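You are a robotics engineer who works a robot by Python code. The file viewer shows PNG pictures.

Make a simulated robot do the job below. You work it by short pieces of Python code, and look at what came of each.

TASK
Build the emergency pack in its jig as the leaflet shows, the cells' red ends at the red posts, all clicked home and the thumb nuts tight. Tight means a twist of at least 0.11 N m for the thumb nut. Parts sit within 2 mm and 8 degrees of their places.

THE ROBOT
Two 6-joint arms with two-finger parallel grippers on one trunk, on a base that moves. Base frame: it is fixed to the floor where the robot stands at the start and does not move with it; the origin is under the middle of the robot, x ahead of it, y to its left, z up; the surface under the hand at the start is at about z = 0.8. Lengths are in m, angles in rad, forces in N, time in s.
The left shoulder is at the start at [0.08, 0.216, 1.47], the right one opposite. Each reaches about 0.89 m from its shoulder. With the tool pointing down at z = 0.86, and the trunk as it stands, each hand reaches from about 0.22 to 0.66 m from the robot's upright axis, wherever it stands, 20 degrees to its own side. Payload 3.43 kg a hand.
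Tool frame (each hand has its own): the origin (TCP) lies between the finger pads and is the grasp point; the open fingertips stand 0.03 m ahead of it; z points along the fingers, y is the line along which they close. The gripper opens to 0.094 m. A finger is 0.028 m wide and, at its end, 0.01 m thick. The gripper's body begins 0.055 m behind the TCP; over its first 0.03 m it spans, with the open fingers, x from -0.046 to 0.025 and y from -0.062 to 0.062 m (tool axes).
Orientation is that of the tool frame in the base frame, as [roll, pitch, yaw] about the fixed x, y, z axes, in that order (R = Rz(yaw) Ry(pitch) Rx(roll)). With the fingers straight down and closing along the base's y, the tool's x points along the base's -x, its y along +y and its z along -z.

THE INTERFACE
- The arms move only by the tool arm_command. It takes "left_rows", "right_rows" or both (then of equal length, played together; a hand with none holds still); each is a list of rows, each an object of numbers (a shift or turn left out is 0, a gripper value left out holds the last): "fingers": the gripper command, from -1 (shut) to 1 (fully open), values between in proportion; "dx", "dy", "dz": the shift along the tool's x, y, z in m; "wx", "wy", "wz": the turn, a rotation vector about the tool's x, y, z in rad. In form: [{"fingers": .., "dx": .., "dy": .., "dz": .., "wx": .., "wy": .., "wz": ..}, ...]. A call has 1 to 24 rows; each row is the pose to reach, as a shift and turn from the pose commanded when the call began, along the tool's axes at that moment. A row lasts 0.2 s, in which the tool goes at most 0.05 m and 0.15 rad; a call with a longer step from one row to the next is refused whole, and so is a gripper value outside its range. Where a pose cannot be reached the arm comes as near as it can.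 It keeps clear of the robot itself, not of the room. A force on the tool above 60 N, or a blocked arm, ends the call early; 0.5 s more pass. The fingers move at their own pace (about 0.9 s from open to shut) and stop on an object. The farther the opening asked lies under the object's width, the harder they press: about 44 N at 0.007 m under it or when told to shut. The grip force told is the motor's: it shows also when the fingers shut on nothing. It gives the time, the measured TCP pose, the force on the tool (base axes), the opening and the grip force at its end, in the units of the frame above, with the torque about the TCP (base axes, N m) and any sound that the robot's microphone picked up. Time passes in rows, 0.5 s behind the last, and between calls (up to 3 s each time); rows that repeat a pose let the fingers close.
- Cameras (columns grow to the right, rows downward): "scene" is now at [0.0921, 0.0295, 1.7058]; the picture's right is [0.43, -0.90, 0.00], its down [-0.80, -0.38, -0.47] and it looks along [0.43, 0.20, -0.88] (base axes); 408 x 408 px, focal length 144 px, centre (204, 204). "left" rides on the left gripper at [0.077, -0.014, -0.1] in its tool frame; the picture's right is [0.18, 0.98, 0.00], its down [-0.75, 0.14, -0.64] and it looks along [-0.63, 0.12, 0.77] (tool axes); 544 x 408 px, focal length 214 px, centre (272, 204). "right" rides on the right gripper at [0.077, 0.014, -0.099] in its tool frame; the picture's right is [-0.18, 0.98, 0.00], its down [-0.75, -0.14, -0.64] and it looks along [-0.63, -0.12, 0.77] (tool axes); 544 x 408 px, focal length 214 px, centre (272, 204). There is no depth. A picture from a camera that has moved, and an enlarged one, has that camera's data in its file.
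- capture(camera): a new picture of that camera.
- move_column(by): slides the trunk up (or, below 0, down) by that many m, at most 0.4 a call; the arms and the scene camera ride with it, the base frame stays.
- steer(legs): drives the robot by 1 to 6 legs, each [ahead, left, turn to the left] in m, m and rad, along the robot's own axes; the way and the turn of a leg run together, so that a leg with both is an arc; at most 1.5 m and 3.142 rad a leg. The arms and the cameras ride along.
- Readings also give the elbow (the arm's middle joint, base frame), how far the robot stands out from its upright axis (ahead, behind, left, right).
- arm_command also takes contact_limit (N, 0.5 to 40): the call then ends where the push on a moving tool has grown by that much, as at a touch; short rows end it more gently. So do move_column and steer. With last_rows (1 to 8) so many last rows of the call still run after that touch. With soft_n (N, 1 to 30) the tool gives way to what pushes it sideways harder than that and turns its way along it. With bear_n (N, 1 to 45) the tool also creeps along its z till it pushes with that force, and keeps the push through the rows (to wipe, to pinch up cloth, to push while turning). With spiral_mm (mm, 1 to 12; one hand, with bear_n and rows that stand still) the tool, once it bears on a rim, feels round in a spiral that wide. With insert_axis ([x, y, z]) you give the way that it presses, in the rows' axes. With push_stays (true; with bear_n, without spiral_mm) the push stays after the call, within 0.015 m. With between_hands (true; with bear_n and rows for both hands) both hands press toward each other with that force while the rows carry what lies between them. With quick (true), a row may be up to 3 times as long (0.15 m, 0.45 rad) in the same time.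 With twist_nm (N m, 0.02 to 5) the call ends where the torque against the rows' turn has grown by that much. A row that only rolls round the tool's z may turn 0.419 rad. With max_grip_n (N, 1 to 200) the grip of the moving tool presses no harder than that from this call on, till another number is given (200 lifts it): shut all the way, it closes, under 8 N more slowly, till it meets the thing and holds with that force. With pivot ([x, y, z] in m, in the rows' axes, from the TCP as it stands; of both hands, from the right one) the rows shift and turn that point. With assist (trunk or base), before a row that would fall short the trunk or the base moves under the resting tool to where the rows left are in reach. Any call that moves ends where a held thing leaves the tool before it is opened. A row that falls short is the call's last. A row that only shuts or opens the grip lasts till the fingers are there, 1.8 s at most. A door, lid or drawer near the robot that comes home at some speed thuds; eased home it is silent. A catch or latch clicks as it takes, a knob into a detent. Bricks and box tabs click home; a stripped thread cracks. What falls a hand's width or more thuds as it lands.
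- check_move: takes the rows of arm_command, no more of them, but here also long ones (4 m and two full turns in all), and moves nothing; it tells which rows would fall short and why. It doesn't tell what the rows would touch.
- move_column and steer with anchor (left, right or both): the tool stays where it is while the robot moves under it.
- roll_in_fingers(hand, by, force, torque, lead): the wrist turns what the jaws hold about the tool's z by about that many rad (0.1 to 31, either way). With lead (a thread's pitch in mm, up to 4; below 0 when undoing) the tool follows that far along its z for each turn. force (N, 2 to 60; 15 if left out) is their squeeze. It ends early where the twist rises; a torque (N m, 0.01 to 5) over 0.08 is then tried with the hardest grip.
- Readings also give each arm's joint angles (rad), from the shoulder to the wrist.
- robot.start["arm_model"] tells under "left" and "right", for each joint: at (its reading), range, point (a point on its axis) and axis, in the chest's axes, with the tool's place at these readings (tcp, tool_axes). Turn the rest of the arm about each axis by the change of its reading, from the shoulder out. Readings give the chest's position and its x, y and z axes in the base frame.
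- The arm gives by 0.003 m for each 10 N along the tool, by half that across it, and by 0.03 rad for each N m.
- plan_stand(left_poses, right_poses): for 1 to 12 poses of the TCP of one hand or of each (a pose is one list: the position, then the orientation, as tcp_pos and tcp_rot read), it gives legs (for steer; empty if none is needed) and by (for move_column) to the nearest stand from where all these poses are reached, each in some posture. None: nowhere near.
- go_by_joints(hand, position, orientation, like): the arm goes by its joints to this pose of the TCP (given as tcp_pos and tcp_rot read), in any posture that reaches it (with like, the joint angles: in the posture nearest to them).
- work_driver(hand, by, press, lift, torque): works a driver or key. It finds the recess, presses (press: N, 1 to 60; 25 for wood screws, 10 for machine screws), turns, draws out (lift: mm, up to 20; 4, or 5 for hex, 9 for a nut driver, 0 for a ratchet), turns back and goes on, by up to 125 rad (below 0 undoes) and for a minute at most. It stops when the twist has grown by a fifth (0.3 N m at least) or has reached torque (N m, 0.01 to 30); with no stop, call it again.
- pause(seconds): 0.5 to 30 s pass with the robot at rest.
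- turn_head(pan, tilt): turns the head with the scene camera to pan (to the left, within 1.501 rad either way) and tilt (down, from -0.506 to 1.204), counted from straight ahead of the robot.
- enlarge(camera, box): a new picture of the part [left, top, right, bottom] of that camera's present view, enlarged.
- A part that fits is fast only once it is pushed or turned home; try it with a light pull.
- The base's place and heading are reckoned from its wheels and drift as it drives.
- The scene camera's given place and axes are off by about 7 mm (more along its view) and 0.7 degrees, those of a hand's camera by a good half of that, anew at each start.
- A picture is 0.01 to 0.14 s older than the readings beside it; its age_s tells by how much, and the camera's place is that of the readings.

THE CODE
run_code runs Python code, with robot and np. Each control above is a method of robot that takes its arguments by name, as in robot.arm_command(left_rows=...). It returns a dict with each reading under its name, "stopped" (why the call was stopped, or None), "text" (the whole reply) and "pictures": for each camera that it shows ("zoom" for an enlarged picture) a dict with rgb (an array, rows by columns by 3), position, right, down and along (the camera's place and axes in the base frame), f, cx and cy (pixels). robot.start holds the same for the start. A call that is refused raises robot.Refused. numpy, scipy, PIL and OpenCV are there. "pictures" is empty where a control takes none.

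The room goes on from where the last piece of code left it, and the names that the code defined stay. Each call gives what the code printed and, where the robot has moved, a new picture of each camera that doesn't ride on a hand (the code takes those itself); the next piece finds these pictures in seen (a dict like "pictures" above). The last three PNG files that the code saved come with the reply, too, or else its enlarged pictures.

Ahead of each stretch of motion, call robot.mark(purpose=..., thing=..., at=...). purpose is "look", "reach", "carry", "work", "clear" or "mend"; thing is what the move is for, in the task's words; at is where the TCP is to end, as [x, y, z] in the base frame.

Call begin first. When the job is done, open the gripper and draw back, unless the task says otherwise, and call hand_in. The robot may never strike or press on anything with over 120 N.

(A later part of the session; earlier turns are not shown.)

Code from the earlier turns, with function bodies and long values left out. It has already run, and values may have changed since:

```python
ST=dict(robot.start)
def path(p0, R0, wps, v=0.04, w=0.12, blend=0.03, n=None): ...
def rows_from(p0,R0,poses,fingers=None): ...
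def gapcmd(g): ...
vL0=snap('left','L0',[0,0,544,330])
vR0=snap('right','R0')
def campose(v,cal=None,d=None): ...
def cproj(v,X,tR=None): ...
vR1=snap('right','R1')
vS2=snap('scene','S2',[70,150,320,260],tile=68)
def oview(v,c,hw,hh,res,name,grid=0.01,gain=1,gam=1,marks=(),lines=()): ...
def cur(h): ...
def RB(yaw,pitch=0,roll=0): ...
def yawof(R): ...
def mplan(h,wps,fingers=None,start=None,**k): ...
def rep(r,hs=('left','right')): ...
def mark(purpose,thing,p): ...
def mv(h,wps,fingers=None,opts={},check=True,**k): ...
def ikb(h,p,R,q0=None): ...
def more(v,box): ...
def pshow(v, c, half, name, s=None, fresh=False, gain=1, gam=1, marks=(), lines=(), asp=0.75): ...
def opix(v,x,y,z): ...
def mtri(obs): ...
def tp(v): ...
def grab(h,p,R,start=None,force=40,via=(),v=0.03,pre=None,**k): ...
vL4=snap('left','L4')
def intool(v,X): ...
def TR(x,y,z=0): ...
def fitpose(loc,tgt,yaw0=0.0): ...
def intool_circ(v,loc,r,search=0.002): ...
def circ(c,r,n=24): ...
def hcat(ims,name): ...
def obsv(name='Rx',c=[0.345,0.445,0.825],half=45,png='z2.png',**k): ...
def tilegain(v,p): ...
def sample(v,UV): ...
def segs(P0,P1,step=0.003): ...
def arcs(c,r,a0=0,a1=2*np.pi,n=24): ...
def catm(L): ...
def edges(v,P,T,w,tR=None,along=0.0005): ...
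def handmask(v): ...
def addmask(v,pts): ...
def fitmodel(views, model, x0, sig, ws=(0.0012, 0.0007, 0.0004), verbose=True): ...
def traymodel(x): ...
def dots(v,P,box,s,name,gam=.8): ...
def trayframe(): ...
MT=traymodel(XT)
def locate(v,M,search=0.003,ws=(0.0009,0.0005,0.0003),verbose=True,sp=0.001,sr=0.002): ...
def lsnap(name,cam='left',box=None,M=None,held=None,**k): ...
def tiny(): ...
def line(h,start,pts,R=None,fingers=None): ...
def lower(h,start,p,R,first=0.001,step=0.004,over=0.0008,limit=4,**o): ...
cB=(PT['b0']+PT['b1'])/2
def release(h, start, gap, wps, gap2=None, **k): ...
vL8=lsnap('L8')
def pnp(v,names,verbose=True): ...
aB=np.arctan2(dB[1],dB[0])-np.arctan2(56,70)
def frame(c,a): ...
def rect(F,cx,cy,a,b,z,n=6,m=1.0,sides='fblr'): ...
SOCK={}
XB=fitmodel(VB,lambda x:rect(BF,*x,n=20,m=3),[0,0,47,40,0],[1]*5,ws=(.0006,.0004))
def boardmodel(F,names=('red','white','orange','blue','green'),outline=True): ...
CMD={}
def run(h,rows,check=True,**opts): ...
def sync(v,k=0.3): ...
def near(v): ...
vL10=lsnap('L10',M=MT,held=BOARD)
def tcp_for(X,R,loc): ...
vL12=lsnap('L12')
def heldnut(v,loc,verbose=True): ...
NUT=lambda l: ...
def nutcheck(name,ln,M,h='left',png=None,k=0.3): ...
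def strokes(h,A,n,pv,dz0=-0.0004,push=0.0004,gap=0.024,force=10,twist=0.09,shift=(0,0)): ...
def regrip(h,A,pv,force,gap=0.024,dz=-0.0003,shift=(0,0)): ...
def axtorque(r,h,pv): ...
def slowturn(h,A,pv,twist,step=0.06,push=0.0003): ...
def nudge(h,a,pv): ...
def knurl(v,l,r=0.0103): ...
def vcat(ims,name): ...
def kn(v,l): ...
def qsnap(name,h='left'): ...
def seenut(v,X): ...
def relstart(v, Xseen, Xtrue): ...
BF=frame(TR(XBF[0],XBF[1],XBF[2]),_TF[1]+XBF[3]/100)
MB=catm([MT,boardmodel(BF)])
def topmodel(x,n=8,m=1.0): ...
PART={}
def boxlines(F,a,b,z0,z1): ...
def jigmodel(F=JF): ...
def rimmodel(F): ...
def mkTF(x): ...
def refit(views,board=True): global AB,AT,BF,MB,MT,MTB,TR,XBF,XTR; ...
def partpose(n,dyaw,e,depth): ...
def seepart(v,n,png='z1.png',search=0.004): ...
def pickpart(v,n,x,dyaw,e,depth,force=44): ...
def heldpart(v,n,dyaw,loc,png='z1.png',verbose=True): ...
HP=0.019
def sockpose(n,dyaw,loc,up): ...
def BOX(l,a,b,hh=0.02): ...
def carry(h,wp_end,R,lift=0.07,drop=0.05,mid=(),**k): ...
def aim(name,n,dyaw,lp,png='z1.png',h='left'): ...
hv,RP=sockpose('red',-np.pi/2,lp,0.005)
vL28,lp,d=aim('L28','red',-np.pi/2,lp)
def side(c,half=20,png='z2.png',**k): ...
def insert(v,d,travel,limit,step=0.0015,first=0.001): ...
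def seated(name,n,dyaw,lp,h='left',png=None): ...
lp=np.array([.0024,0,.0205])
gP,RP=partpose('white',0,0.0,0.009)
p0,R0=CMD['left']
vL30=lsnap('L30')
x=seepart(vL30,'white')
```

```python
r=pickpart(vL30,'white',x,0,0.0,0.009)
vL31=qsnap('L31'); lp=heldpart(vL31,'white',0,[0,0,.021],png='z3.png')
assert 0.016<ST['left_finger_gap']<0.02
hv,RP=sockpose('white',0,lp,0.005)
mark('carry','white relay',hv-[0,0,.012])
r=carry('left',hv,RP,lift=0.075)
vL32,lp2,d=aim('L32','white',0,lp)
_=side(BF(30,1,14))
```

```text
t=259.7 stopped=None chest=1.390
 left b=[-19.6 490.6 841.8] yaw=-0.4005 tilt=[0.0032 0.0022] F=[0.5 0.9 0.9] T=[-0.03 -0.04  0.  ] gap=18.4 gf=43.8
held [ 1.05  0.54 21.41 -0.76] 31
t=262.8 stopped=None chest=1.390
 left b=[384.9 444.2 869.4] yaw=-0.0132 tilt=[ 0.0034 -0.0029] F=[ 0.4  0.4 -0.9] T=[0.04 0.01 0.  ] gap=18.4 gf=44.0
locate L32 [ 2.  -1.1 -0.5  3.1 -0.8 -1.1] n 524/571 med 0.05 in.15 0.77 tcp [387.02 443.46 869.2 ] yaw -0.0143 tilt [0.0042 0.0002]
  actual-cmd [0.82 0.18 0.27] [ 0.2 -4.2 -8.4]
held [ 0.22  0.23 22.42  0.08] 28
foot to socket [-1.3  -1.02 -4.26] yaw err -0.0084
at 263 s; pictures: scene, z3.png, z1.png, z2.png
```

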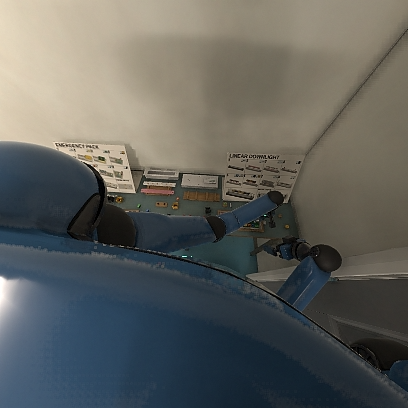

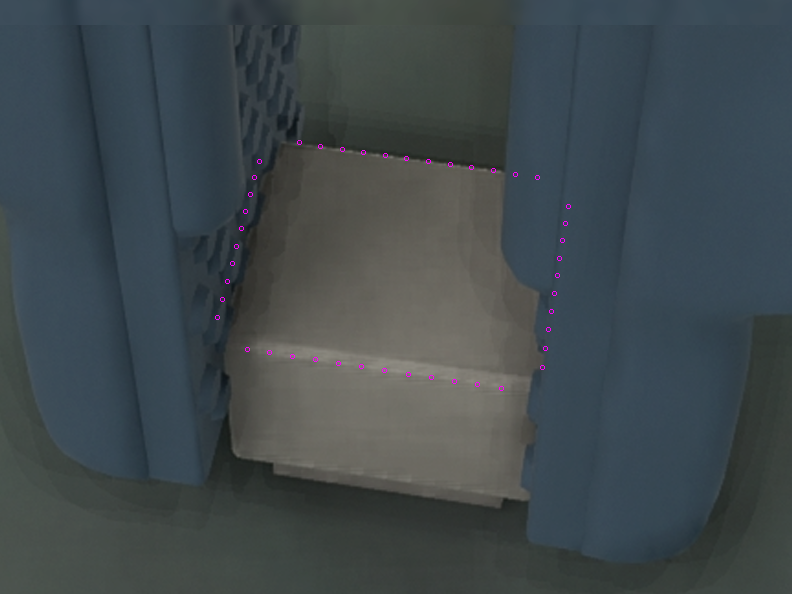

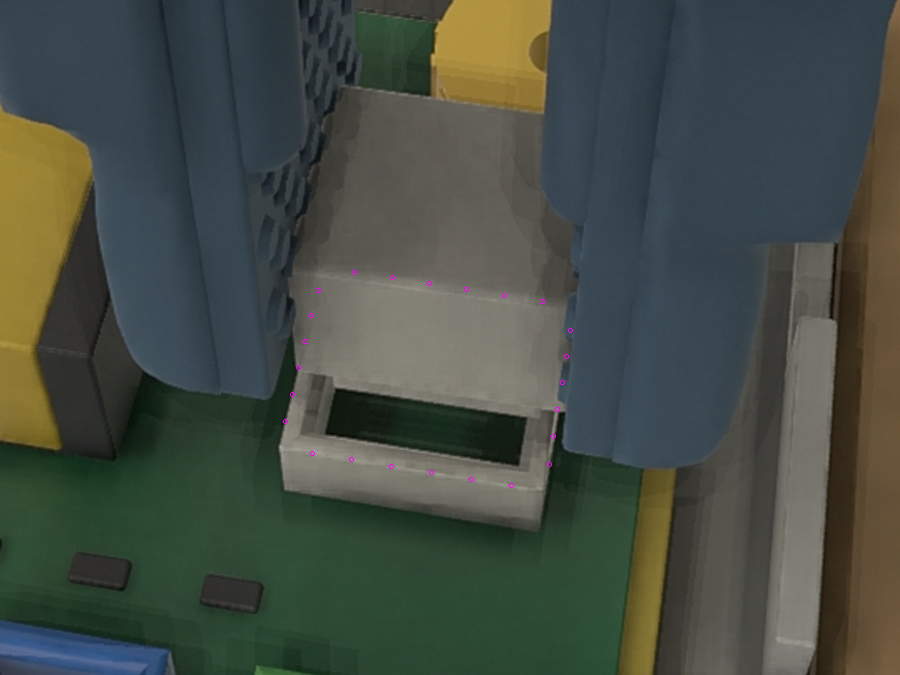

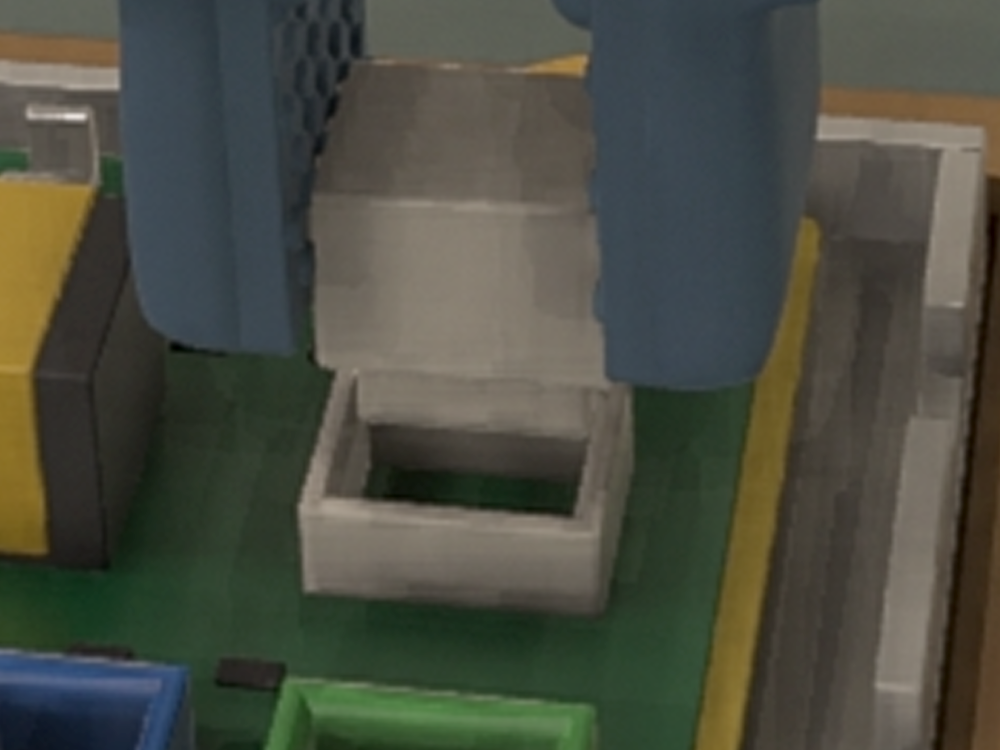

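```python
vRx=lsnap('Rx','right',M=MB); more(vRx,[*(cproj(vRx,BF(30,1,20))-[45,34]),*(cproj(vRx,BF(30,1,20))+[45,34])])
p,R=tp(vL32); x0=PART['white']; m=vL32.pop('mask')
def model(y):
    F=lambda u,w,z=0:p+R@(np.array([y[0],0.15,y[1]])+[u,w,z])/1000
    return rect(F,0,0,x0[5],x0[4],0,n=12,m=3,sides='lr')
y=fitmodel([vL32,vRx],model,[0.65,21.9],[1,1],ws=(.0007,.0004,.0003)); vL32['mask']=m
lp=np.array([y[0],0.15,y[1]])/1000
foot=p+R@(lp+[0,0,.0185]); d=BF(*SOCK['white'][:2],7)-foot; print(np.round(d*1000,2))
mark('work','white relay',hv-[0,0,.012])
r=insert(vL32,d,-d[2]+0.0095,8)
vL33=seated('L33','white',0,lp)
_=side(BF(30,1,10),half=16)
```

```text
locate Rx [ 0.7 -0.4 -0.9  0.5 -2.1 -0.9] n 503/551 med 0.10 in.15 0.56 tcp [409.73 264.82 989.49] yaw 0.4000 tilt [-0.1597  0.3729]
fit [0.948, 21.251] [('L32', 24, '0.06'), ('Rx', 24, '0.17')]
[-1.36 -0.29 -5.93]
t=265.2 stopped=stopped in row 10 (left hand): the force on the tool changed by as much as was asked; the commanded pose now lies on the row's line, as far along as the tool got chest=1.390
 left b=[384.7 444.6 862.3] yaw=-0.0148 tilt=[0.0055 0.0021] F=[-0.6  1.2  1.2] T=[-0.01  0.01 -0.02] gap=18.3 gf=43.8
  >> stopped in row 10 (left hand): the force on the tool changed by as much as was asked; the commanded pose now lies on the row's line, as far along as the tool got
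  (CMD reset)
  actual-cmd [ 0.85 -1.41 -1.21] [2.2 0.7 0.7]
held [ 0.38  0.57 22.1  -0.63] 35
top over board [-0.62  0.74 22.46] by grip [-0.21  0.16 23.31]
at 265 s; pictures: scene, t.png, z2.png
```

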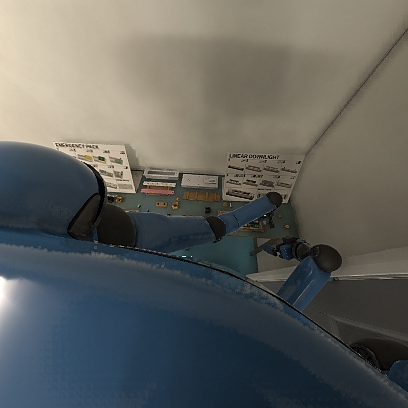

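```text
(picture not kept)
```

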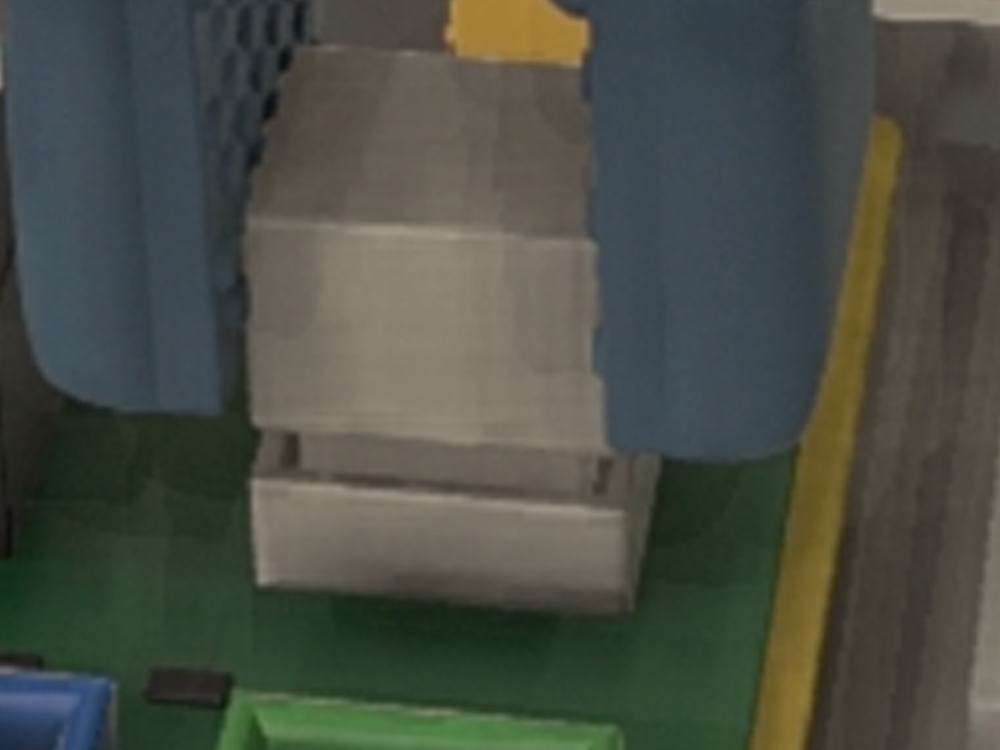

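```python
r=insert(vL33,[0,0],0.011,22)
vL34=seated('L34','white',0,lp)
_=side(BF(30,1,10),half=16)
```

```text
t=267.0 stopped=None chest=1.390
 left b=[384.6 443.2 858.5] yaw=-0.0139 tilt=[0.0084 0.006 ] F=[-0.7  1.8 15.3] T=[-0.03  0.07 -0.03] gap=18.3 gf=44.1
  >> heard: snap
  actual-cmd [-0.08 -0.15  8.02] [ 3.5 -3.3  0.2]
held [ 0.67  0.11 21.75 -0.08] 29
top over board [-0.18  0.36 19.82] by grip [-0.22  0.08 20.32]
at 267 s; pictures: scene, t.png, z2.png
```

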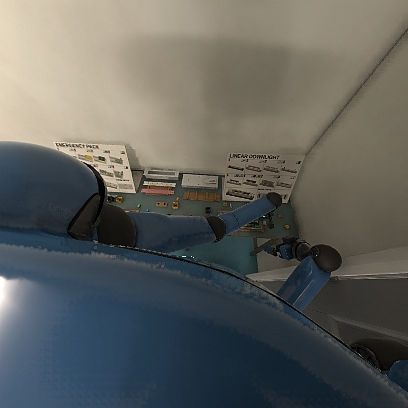

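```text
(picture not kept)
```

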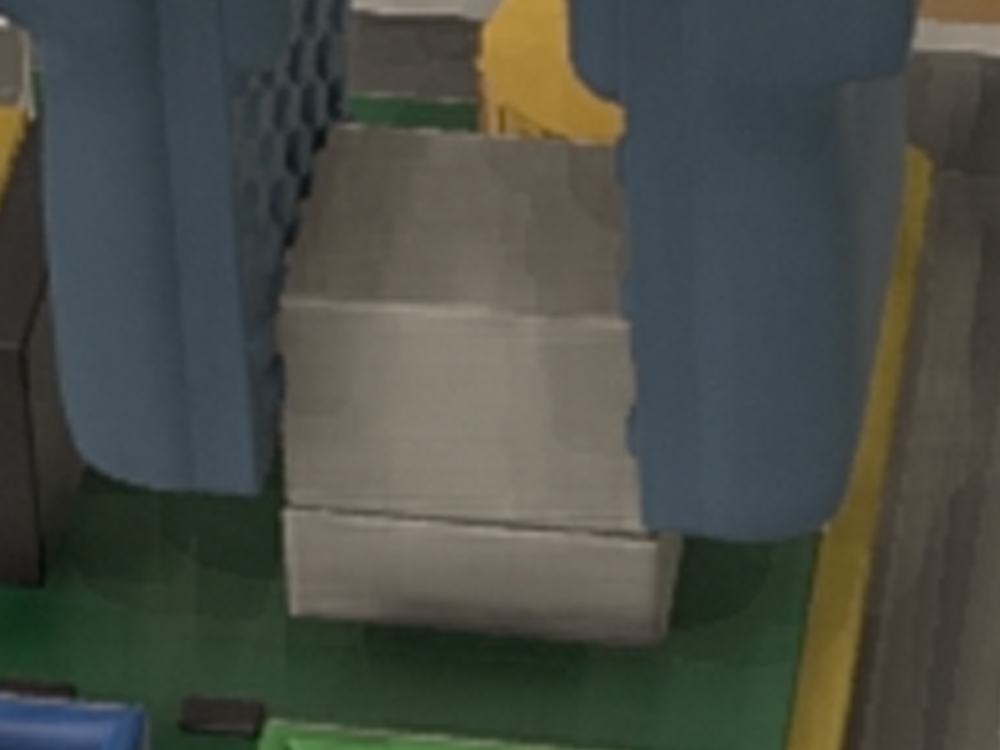

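```python
CMD['left']=(CMD['left'][0]-[0,0,0.008],RB(AB))
ii=[oview(v,[0.232,0.538,0.8045],0.012,0.025,0.00008,None,grid=0.005,gain=1.4) for v in (vR0,vR1,vL10,vL8)]
hcat(ii,'z1.png')
BF0=frame(cB,aB)
a=pshow(vL28,cproj(vL28,BF(-31,29.8,4)),12,None,s=22,gam=.8,marks=[BF(-33.5,29.8+s,z) for s in(-4.3,-3.2,3.2,4.3) for z in (0,3,7.5)])
b=pshow(vL8,cproj(vL8,BF0(-4.7,29.8,4)),12,None,s=22,gam=.8)
hcat([a.img,b.img],'z2.png')
print(np.round(campose(vL28)[0]*1000,1))
```

```text
[241.9 431.1 965.9]
at 267 s; pictures: z1.png, z2.png
```

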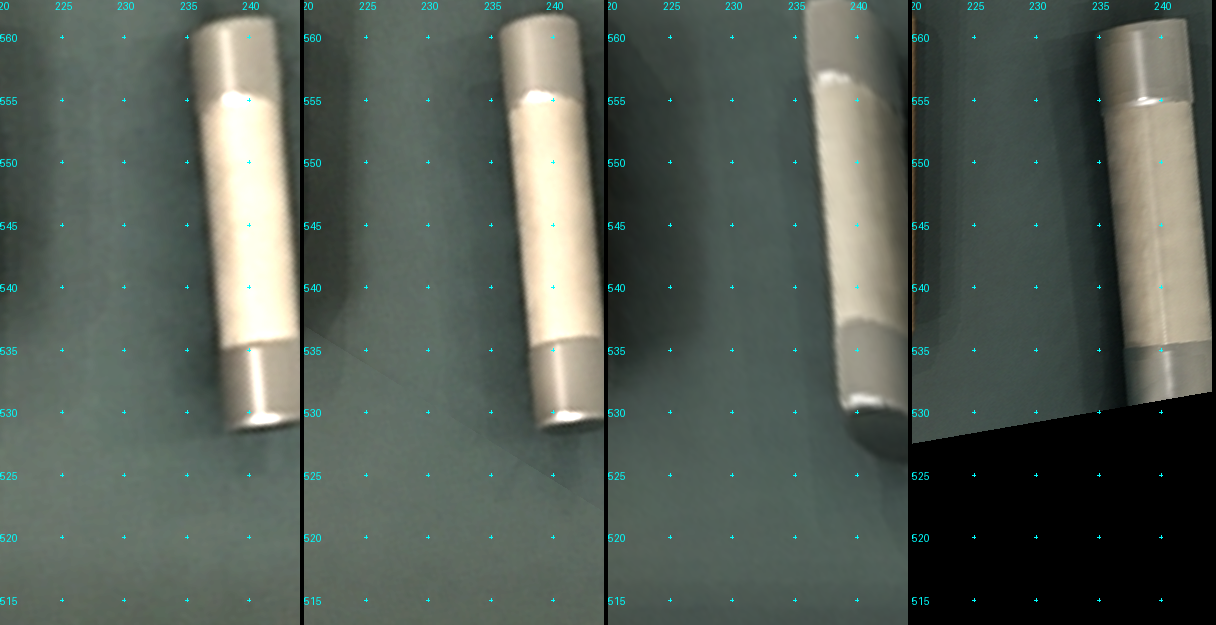

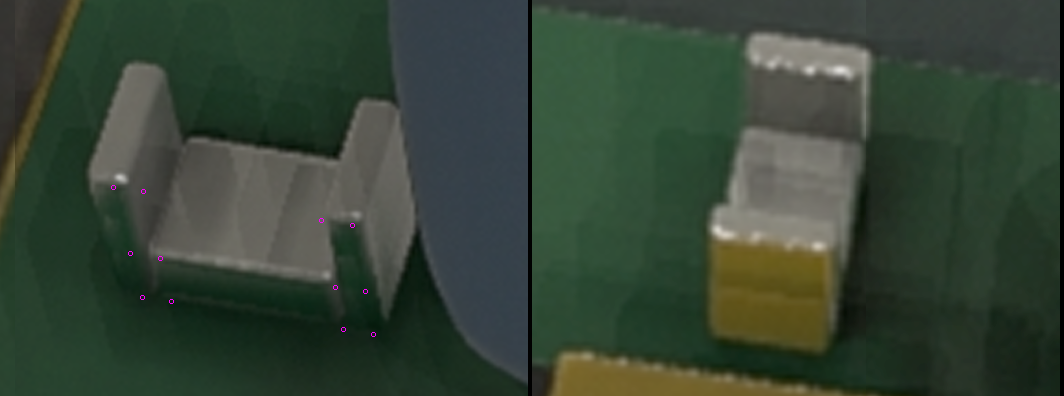

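```python
def release(h,start,gap,wps,gap2=None,unload=0.0,**k):
    p0,R0=start; up=np.array([0,0,unload])
    ps=path(p0+up,R0,[(np.array(a[0],float),a[1]) for a in wps],**k); rows=rows_from(p0,R0,ps)
    if gap2 is not None and len(rows)>3: rows[3]['fingers']=gapcmd(gap2)
    u=rows_from(p0,R0,[(p0+up,R0)])[0]
    pre=([dict(u)] if unload else [])+[dict(u,fingers=gapcmd(gap))]
    return run(h,pre+rows)
FU=np.array([240.1,545.3,804.45,7.8])
RF=RB(0.078); gF=FU[:3]/1000+[0,0,0.030-0.0022]
mark('reach','fuse',gF)
p0,R0=CMD['left']
r=release('left',(p0,R0),0.0235,[(p0+[0,0,0.07],R0),(gF+[0.02,-0.005,0.075],RF),(gF+[0,0,0.022],RF)],gap2=0.016,unload=0.0075,blend=0.02,v=0.04)
vL35=lsnap('L35',M=MB)
def cylmodel(v,c,ax,r,L0,L1,n=12):
    # silhouette lines of a cylinder
    t=campose(v)[0]; ax=np.array(ax,float); d=c-t; d-=ax*(d@ax); D=np.linalg.norm(d); d/=D; s=np.cross(ax,d); out=[]
    for sg in (1,-1):
        o=c+r*(sg*s*np.sqrt(1-(r/D)**2)-d*r/D); P=np.array([o+ax*l for l in np.linspace(L0,L1,n)]); out.append((P,np.tile(ax,(n,1))))
    return catm(out)
def ring(v,c,ax,r,half=None,n=14):
    t=campose(v)[0]; ax=np.array(ax,float); d=t-c; d-=ax*(d@ax); d/=np.linalg.norm(d); s=np.cross(ax,d)
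    a=np.linspace(-half,half,n) if half else np.arange(n)*2*np.pi/n
    return c+r*(np.outer(np.cos(a),d)+np.outer(np.sin(a),s)),-np.outer(np.sin(a),d)+np.outer(np.cos(a),s)
def fusemodel(v,c,ax):
    return catm([cylmodel(v,c,ax,.00315,-.0155,-.0105,5),cylmodel(v,c,ax,.00315,.0105,.0155,5),ring(v,c+ax*.016,ax,.00305,1.1),ring(v,c-ax*.016,ax,.00305,1.1)])
fm=lambda x:fusemodel(vL35,np.array(x[:3])/1000,np.array([-np.sin(x[3]/100),np.cos(x[3]/100),0]))
xf=fitmodel([vL35],fm,FU,[1,1,.3,3],ws=(.001,.0005,.0003)); sync(vL35)
_=pshow(vL35,cproj(vL35,xf[:3]/1000),45,'z1.png',s=10,fresh=True,marks=fm(xf)[0],gam=.8)
```

```text
t=270.2 stopped=None chest=1.389
 left b=[237.4 546.6 853. ] yaw=0.0735 tilt=[0.0026 0.0002] F=[-0.5 -0.7  1.1] T=[-0.02 -0.05 -0.01] gap=15.9 gf=0.1
locate L35 [ 2.8 -0.8  1.2 -0.2 -0.1 -0.8] n 209/214 med 0.03 in.15 0.90 tcp [240.24 545.79 854.19] yaw 0.0726 tilt [0.0026 0.    ]
fit [241.46, 544.498, 804.794, 6.516] [('L35', 36, '0.06')]
  actual-cmd [ 0.14  0.49 -0.06] [ 0.  -2.6 -5.4]
at 270 s; pictures: scene, z1.png
```

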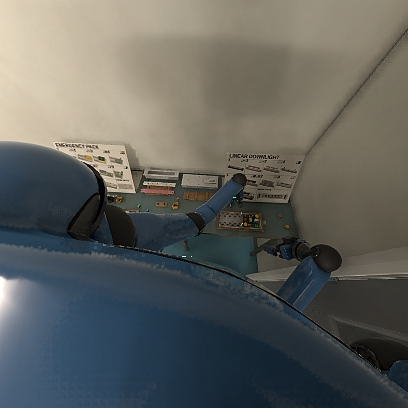

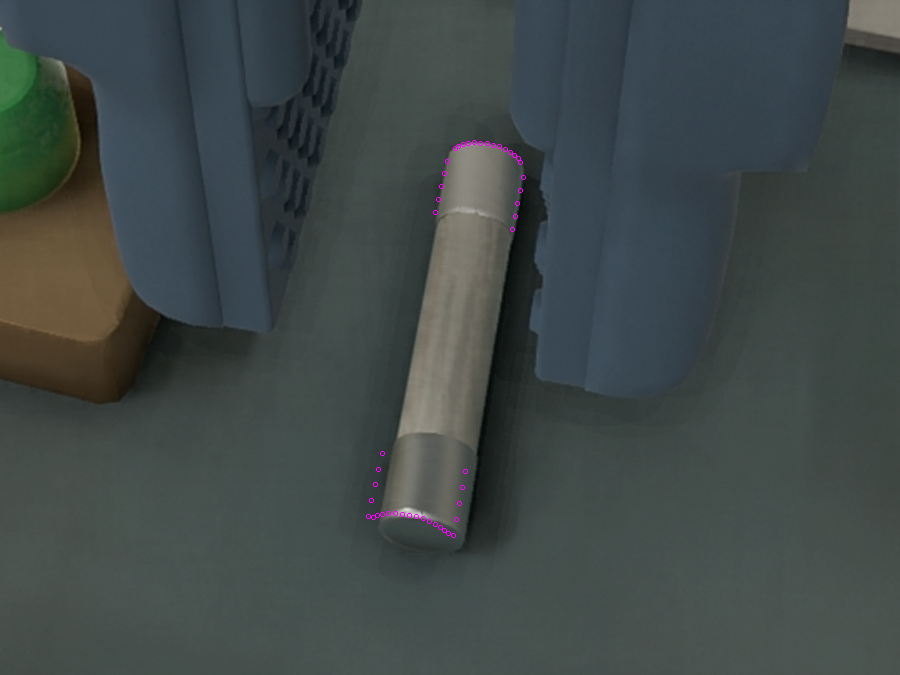

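```python
def fusemodel(v,c,ax):
    return catm([cylmodel(v,c,ax,.00315,-.0155,-.0105,5),cylmodel(v,c,ax,.00315,.0105,.0155,5),cylmodel(v,c,ax,.003,-.009,.009,12),ring(v,c+ax*.016,ax,.00305,1.1),ring(v,c-ax*.016,ax,.00305,1.1)])
xf=fitmodel([vL35],fm,[241.8,544.5,804.6,9],[1,1,.3,3],ws=(.0006,.0004,.0003))
RF=RB(xf[3]/100); gF=np.array([xf[0],xf[1],804.6])/1000+[0,0,0.030-0.0023]
r=grab('left',gF,RF,start=near(vL35),force=25,v=0.012)
vL36=lsnap('L36',M=MB); sync(vL36)
def heldfuse(v,l,png='z1.png'):
    p,R=tp(v); m=v.pop('mask',None)
    def model(y):
        c=p+R@np.array([y[0],0.15,y[1]])/1000; ax=R[:,0]
        return catm([ring(v,c+ax*.016,ax,.00305,None,24),ring(v,c-ax*.016,ax,.00305,.7,8),ring(v,c+ax*.0098,ax,.0031,.7,8),ring(v,c-ax*.0098,ax,.0031,.7,8)])
    y=fitmodel([v],model,[l[0]*1000,l[2]*1000],[1,.5],ws=(.001,.0005,.0003))
    if m is not None: v['mask']=m
    pshow(v,cproj(v,p+R@l),40,png,s=11,fresh=True,marks=model(y)[0],gam=.8)
    return np.array([y[0],.15,y[1]])/1000
p,R=tp(vL36); l0=R.T@(np.array([xf[0],xf[1],804.6])/1000-p); print(l0)
lf=heldfuse(vL36,l0)
```

```text
fit [241.896, 544.466, 804.915, 9.328] [('L35', 54, '0.01')]
t=272.8 stopped=None chest=1.389
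 left b=[240.4 545.4 830.6] yaw=0.0897 tilt=[ 0.0013 -0.002 ] F=[-0.2  0.4  0. ] T=[-0.01  0.01  0.05] gap=5.0 gf=26.8
locate L36 [ 2.3 -0.   1.7 -0.2  0.   0.7] n 195/208 med 0.03 in.15 0.80 tcp [242.56 545.33 832.35] yaw 0.0904 tilt [ 0.0012 -0.0022]
  actual-cmd [0.76 1.21 0.01] [-2.1 -1.2 -2.9]
[0.00074118 0.00076903 0.02775354]
fit [0.773, 26.326] [('L36', 40, '0.09')]
at 273 s; pictures: scene, z1.png
```

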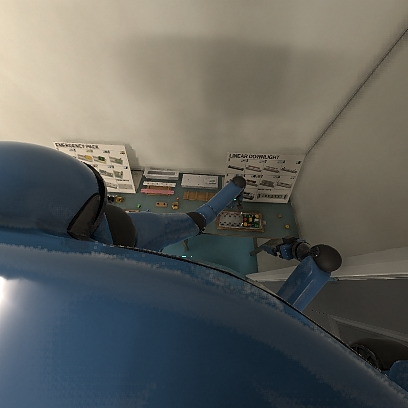

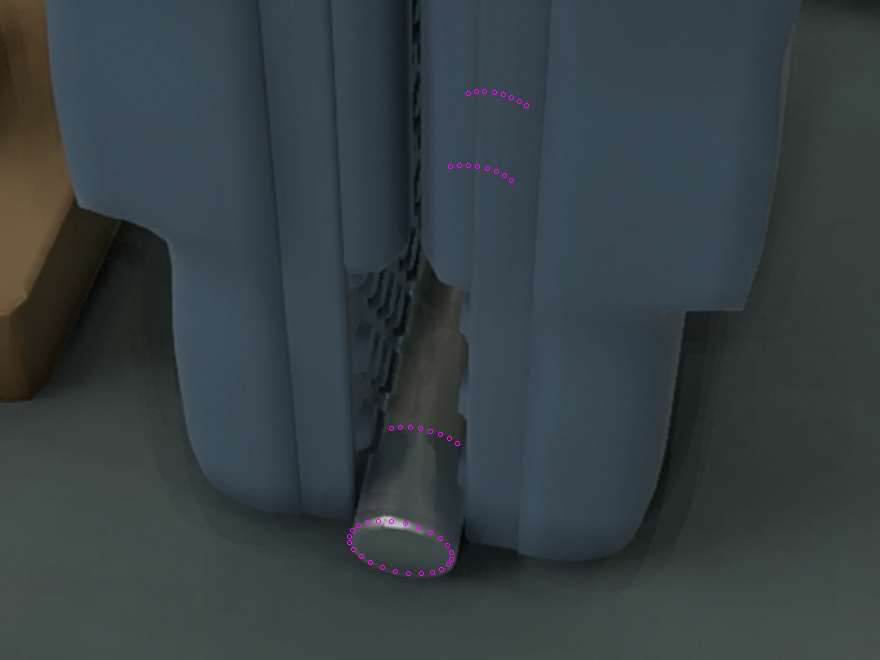

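```python
lf=np.array([.0002,.00015,.0274])
RF=RB(AB-np.pi/2); tF=tcp_for(BF(-17.9,29.95,8+2.6),RF,lf)
mark('carry','fuse',tF)
r=carry('left',tF+[0,0,0.008],RF,lift=0.075,drop=0.045,w=0.14)
vL37=lsnap('L37',M=MB); sync(vL37); p,R=tp(vL37)
print('fuse to clips',np.round((BF(-17.9,29.95,6.2)-(p+R@lf))*1000,2))
_=pshow(vL37,cproj(vL37,BF(-30,29.95,10)),30,'z1.png',s=14,fresh=True,gam=.8,marks=[BF(-33.5,29.95+s,7.7) for s in(-5,-3.7,3.7,5)])
_=side(BF(-18,30,12),half=20)
```

```text
t=276.4 stopped=None chest=1.389
 left b=[334.7 472.6 861.1] yaw=-1.5761 tilt=[0.0058 0.0026] F=[-0.1 -0.4  1.1] T=[ 0.02 -0.01 -0.01] gap=5.0 gf=27.2
locate L37 [ 1.4 -1.5  0.7  3.1 -0.  -2.3] n 318/365 med 0.06 in.15 0.64 tcp [336.08 471.26 861.86] yaw -1.5785 tilt [0.0058 0.0056]
  actual-cmd [-2.01 -0.01 -0.67] [ 5.6 -5.8 -1.7]
fuse to clips [  1.85  -0.15 -11.73]
at 276 s; pictures: scene, z1.png, z2.png
```

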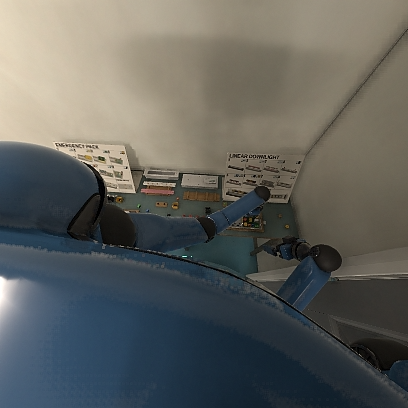

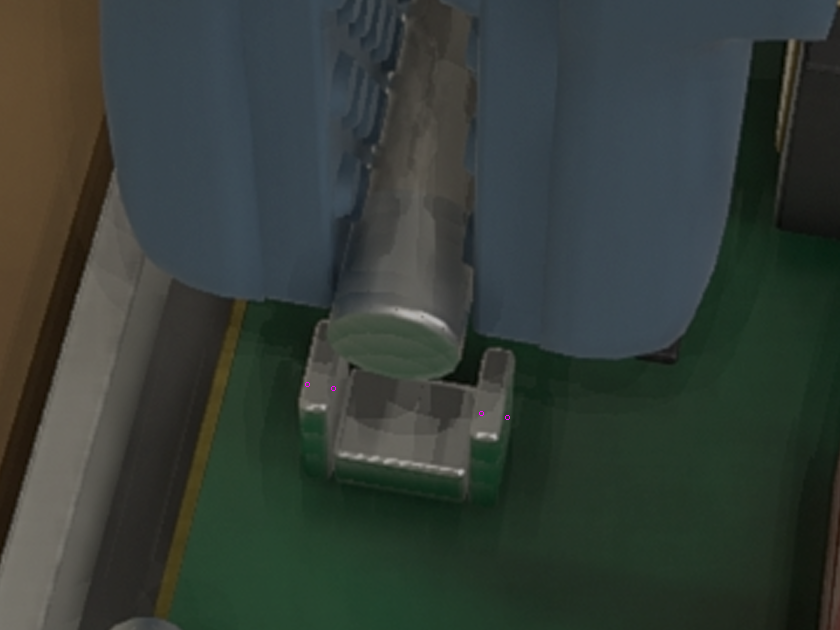

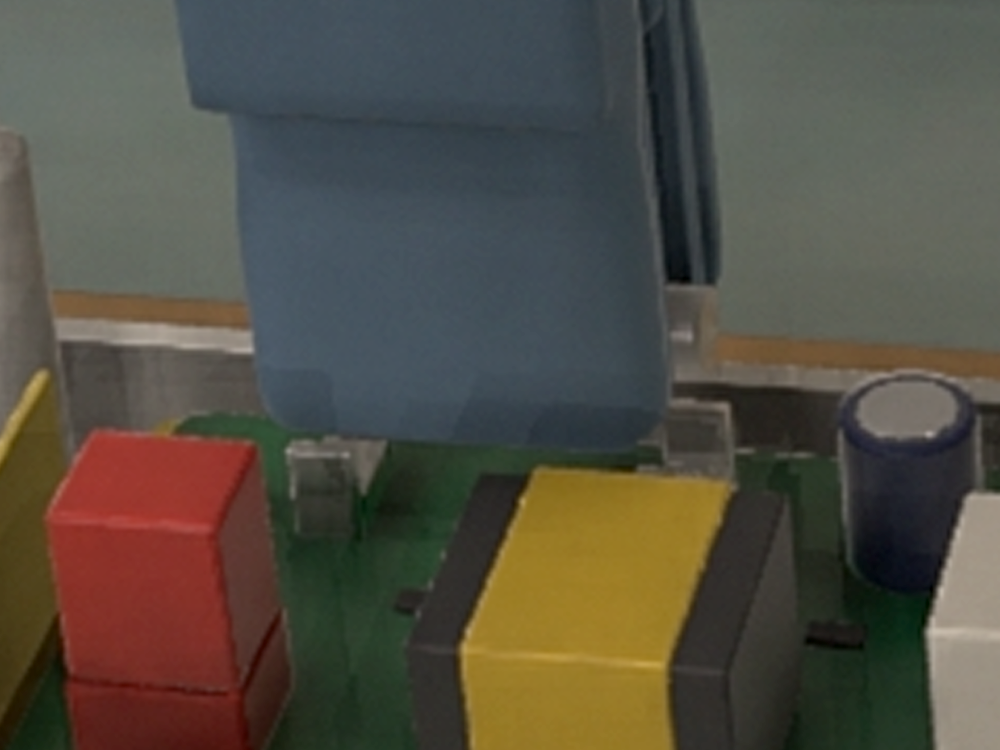

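```python
OPEN=['orange','blue','green']; TOPS={'red':19.0,'white':20.0}
def boardmodel(F,names=None,outline=True):
    L=[rect(F,*SOCK[n]) for n in OPEN]+[rect(F,*SOCK['trafo'],n=8)]
    for n,z in TOPS.items(): L.append(rect(F,SOCK[n][0],SOCK[n][1],PART[n][4],PART[n][5],z,n=6))
    L.append(rect(F,*XB,n=16,m=3)); L.append(arcs(F(12.1,29,12.5),.0037,n=16))
    return catm(L)
def fullmodel():
    return catm([MT,boardmodel(BF),arcs(TR(35.1,28.2,2.4+12),.0101,n=30),arcs(TR(-35,-27.9,2.4+12),.0101,n=30)])
MB=fullmodel()
vL37=lsnap('L37',M=MB); p,R=tp(vL37); d=BF(-17.9,29.95,6.2)-(p+R@lf); print(np.round(d*1000,2))
r=insert(vL37,[np.clip(d[0],0.0003,0.0009),d[1]],0.0078,3,step=0.001)
vL38=lsnap('L38',M=MB); sync(vL38,.5); p,R=tp(vL38); print(np.round((BF(-17.9,29.95,6.2)-(p+R@lf))*1000,2))
_=pshow(vL38,cproj(vL38,BF(-30,29.95,10)),30,'z1.png',s=14,fresh=True,gam=.8,marks=[BF(-33.5,29.95+s,7.7) for s in(-5,-3.7,3.7,5)])
```

```text
locate L37 [ 2.9 -1.2  0.7  1.7  0.9 -2.5] n 361/408 med 0.07 in.15 0.62 tcp [337.51 471.34 861.76] yaw -1.5786 tilt [0.0049 0.0043]
[  0.45  -0.18 -11.64]
t=278.3 stopped=None chest=1.389
 left b=[336.3 471.7 854.5] yaw=-1.5767 tilt=[0.0076 0.0018] F=[ 0.2 -0.2 -0.2] T=[-0.01 -0.03  0.02] gap=5.0 gf=27.6
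locate L38 [ 2.8 -0.3  0.7  1.1  2.4 -0.8] n 362/400 med 0.07 in.15 0.69 tcp [338.86 471.47 855.03] yaw -1.5775 tilt [0.0052 0.0029]
  actual-cmd [0.92 0.38 0.51] [ 1.2 -3.4 -0.2]
[-0.91 -0.28 -4.91]
at 278 s; pictures: scene, z1.png
```

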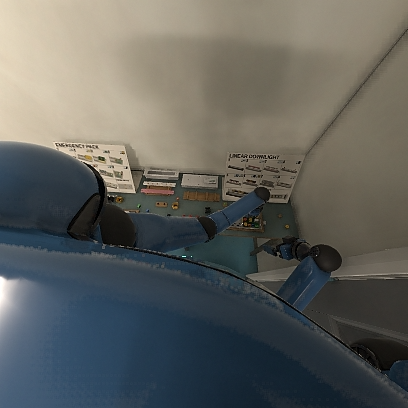

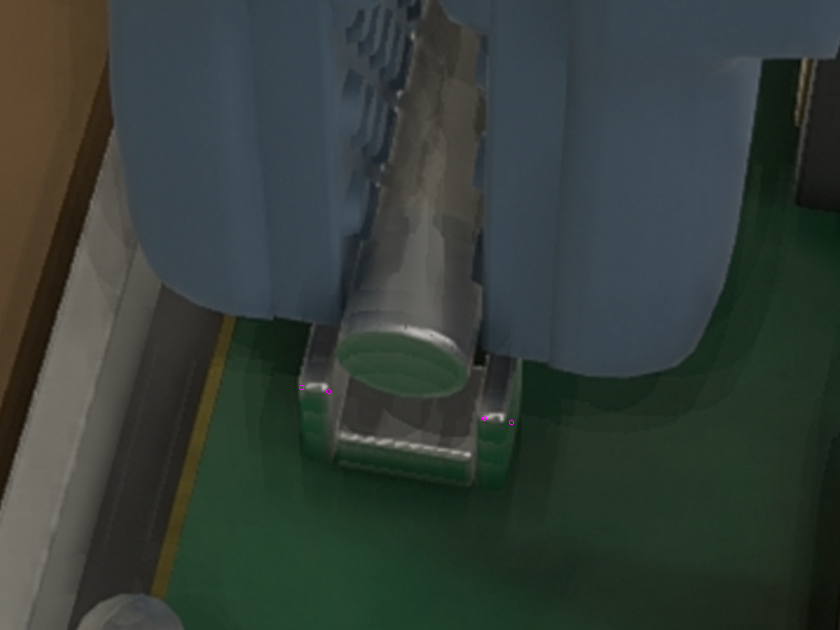

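```python
r=insert(vL38,[-0.0007,-0.0002],0.0014,2.5,step=0.0005,first=0.0002)
mark('work','fuse',tF+[0,0,0.002])
r=run('left',[dict(fingers=gapcmd(0.009)),dict(dz=-0.004),dict(dz=-0.007)])
vL39=lsnap('L39',M=MB); sync(vL39,.5); p,R=tp(vL39)
def fuse_in(v,z0):
    m=v.pop('mask',None); ax=np.array([-np.cos(AB),-np.sin(AB),0])
    def model(y):
        c=BF(y[0],y[1],y[2]); return catm([ring(v,c+ax*.016,ax,.00305,None,24),ring(v,c+ax*.0098,ax,.0031,1,10),cylmodel(v,c,ax,.00315,.0105,.0155,5)])
    y=fitmodel([v],model,[-17.9,29.95,z0],[.4,.5,2],ws=(.0012,.0006,.0003))
    if m is not None: v['mask']=m
    pshow(v,cproj(v,BF(-30,29.95,8)),30,'z1.png',s=14,fresh=True,gam=.8,marks=model(y)[0]); return y
y=fuse_in(vL39,8)
_=side(BF(-18,30,9),half=20)
```

```text
t=279.5 stopped=stopped in row 4 (left hand): the force on the tool changed by as much as was asked; the commanded pose now lies on the row's line, as far along as the tool got chest=1.389
 left b=[335.9 471.7 854.6] yaw=-1.5762 tilt=[0.0075 0.0011] F=[0.  0.4 1.4] T=[0.   0.03 0.01] gap=5.0 gf=26.5
  >> stopped in row 4 (left hand): the force on the tool changed by as much as was asked; the commanded pose now lies on the row's line, as far along as the tool got
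  (CMD reset)
t=280.9 stopped=None chest=1.392
 left b=[335.3 470.7 862.4] yaw=-1.5801 tilt=[0.0065 0.0014] F=[0.1 0.2 0.5] T=[0. 0. 0.] gap=9.0 gf=0.0
locate L39 [ 2.3 -0.2 -0.3  0.6  1.4 -2.1] n 357/397 med 0.07 in.15 0.73 tcp [337.5  470.36 862.  ] yaw -1.5822 tilt [0.005 0.002]
  actual-cmd [ 1.69 -1.37  0.4 ] [ 0.9  2.5 -5.9]
fit [-18.154, 30.095, 11.126] [('L39', 43, '0.08')]
at 281 s; pictures: scene, z1.png, z2.png
```

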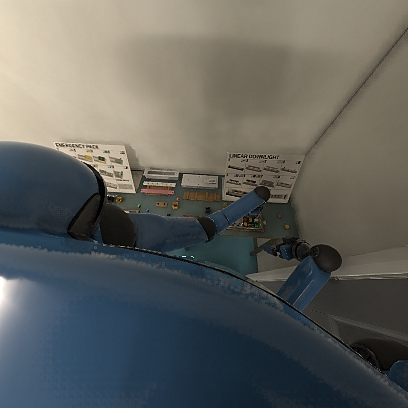

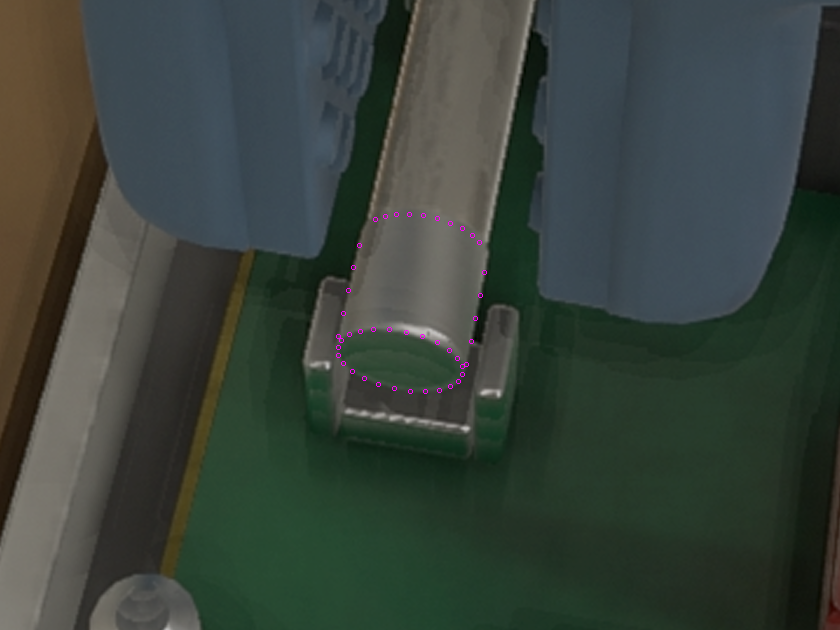

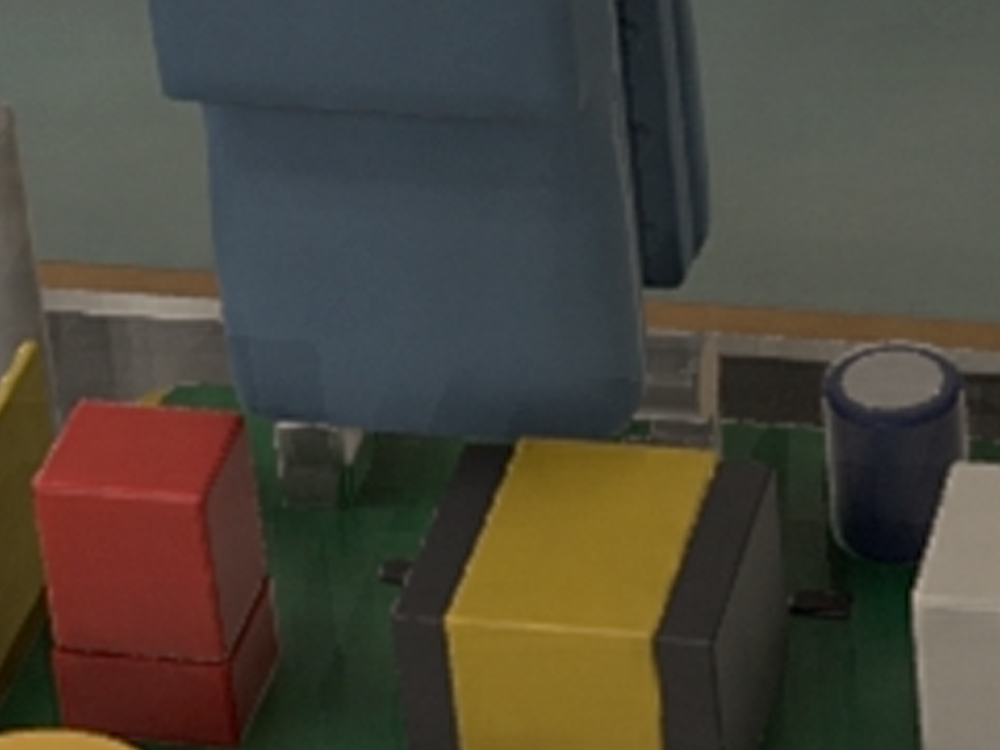

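```python
st=near(vL39); c=BF(-17.9,30.0,0); p1=np.array([c[0],c[1],st[0][2]+0.0008])
rows=line('left',st,[p1,p1]); rows[1]['fingers']=-1.0
r=run('left',rows,max_grip_n=15)
n=12; r=run('left',[dict(dz=0.016*(i+1)/n) for i in range(n)],contact_limit=18)
vL40=lsnap('L40',M=MB); p,R=tp(vL40); print('tips over board',(p[2]-0.030-BF(0,0,0)[2])*1000, 'cmd',CMD['left'][0])
y=fuse_in(vL40,6.5)
```

```text
t=281.8 stopped=None chest=1.390
 left b=[335.9 471.2 863. ] yaw=-1.5829 tilt=[0.0068 0.0005] F=[-0.  -0.3 -0.3] T=[ 0.02 -0.01 -0.02] gap=0.0 gf=33.8
t=285.1 stopped=stopped in row 12 (left hand): the force on the tool changed by as much as was asked; the commanded pose now lies on the row's line, as far along as the tool got chest=1.390
 left b=[336.9 473.3 856.1] yaw=-1.5817 tilt=[0.0067 0.004 ] F=[0.8 0.5 2.4] T=[-0.02  0.04  0.01] gap=0.0 gf=34.2
  >> heard: snap | stopped in row 12 (left hand): the force on the tool changed by as much as was asked; the commanded pose now lies on the row's line, as far along as the tool got
  (CMD reset)
locate L40 [ 1.8 -0.9  0.3  3.7  1.4  0.7] n 384/426 med 0.07 in.15 0.58 tcp [338.61 472.79 856.34] yaw -1.5811 tilt [0.0053 0.0077]
tips over board 9.810410885200294 cmd [0.33694938 0.47331866 0.85607293]
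fit [-17.621, 30.05, 7.513] [('L40', 34, '0.05')]
at 285 s; pictures: scene, z1.png
```

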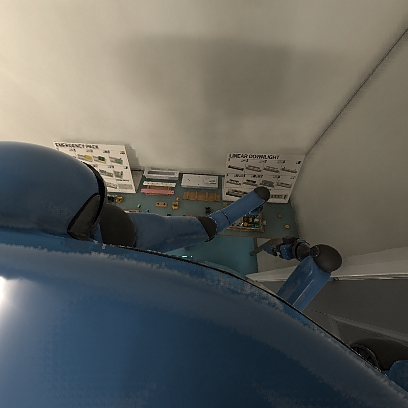

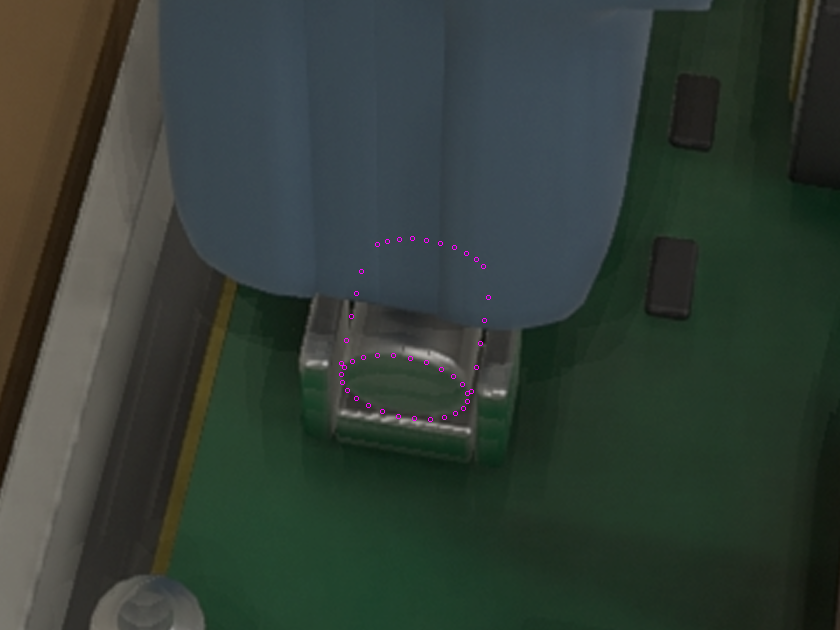

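```python
CMD['left']=(CMD['left'][0]*0+np.array([0.338,0.4722,0.8562]),RB(AB-np.pi/2))
ii=[]
for c,vs in (((-0.341,0.495),(vL0,vL12)),((-0.279,0.466),(vL12,vS2)),((-0.104,0.563),(vL4,vL0))):
    for v in vs: ii.append(oview(v,[c[0],c[1],0.820],0.018,0.018,0.00009,None,grid=0.005,gain=1.5))
hcat(ii[:3],'z1.png'); hcat(ii[3:],'z2.png')
```

```text
at 285 s; pictures: z1.png, z2.png
```

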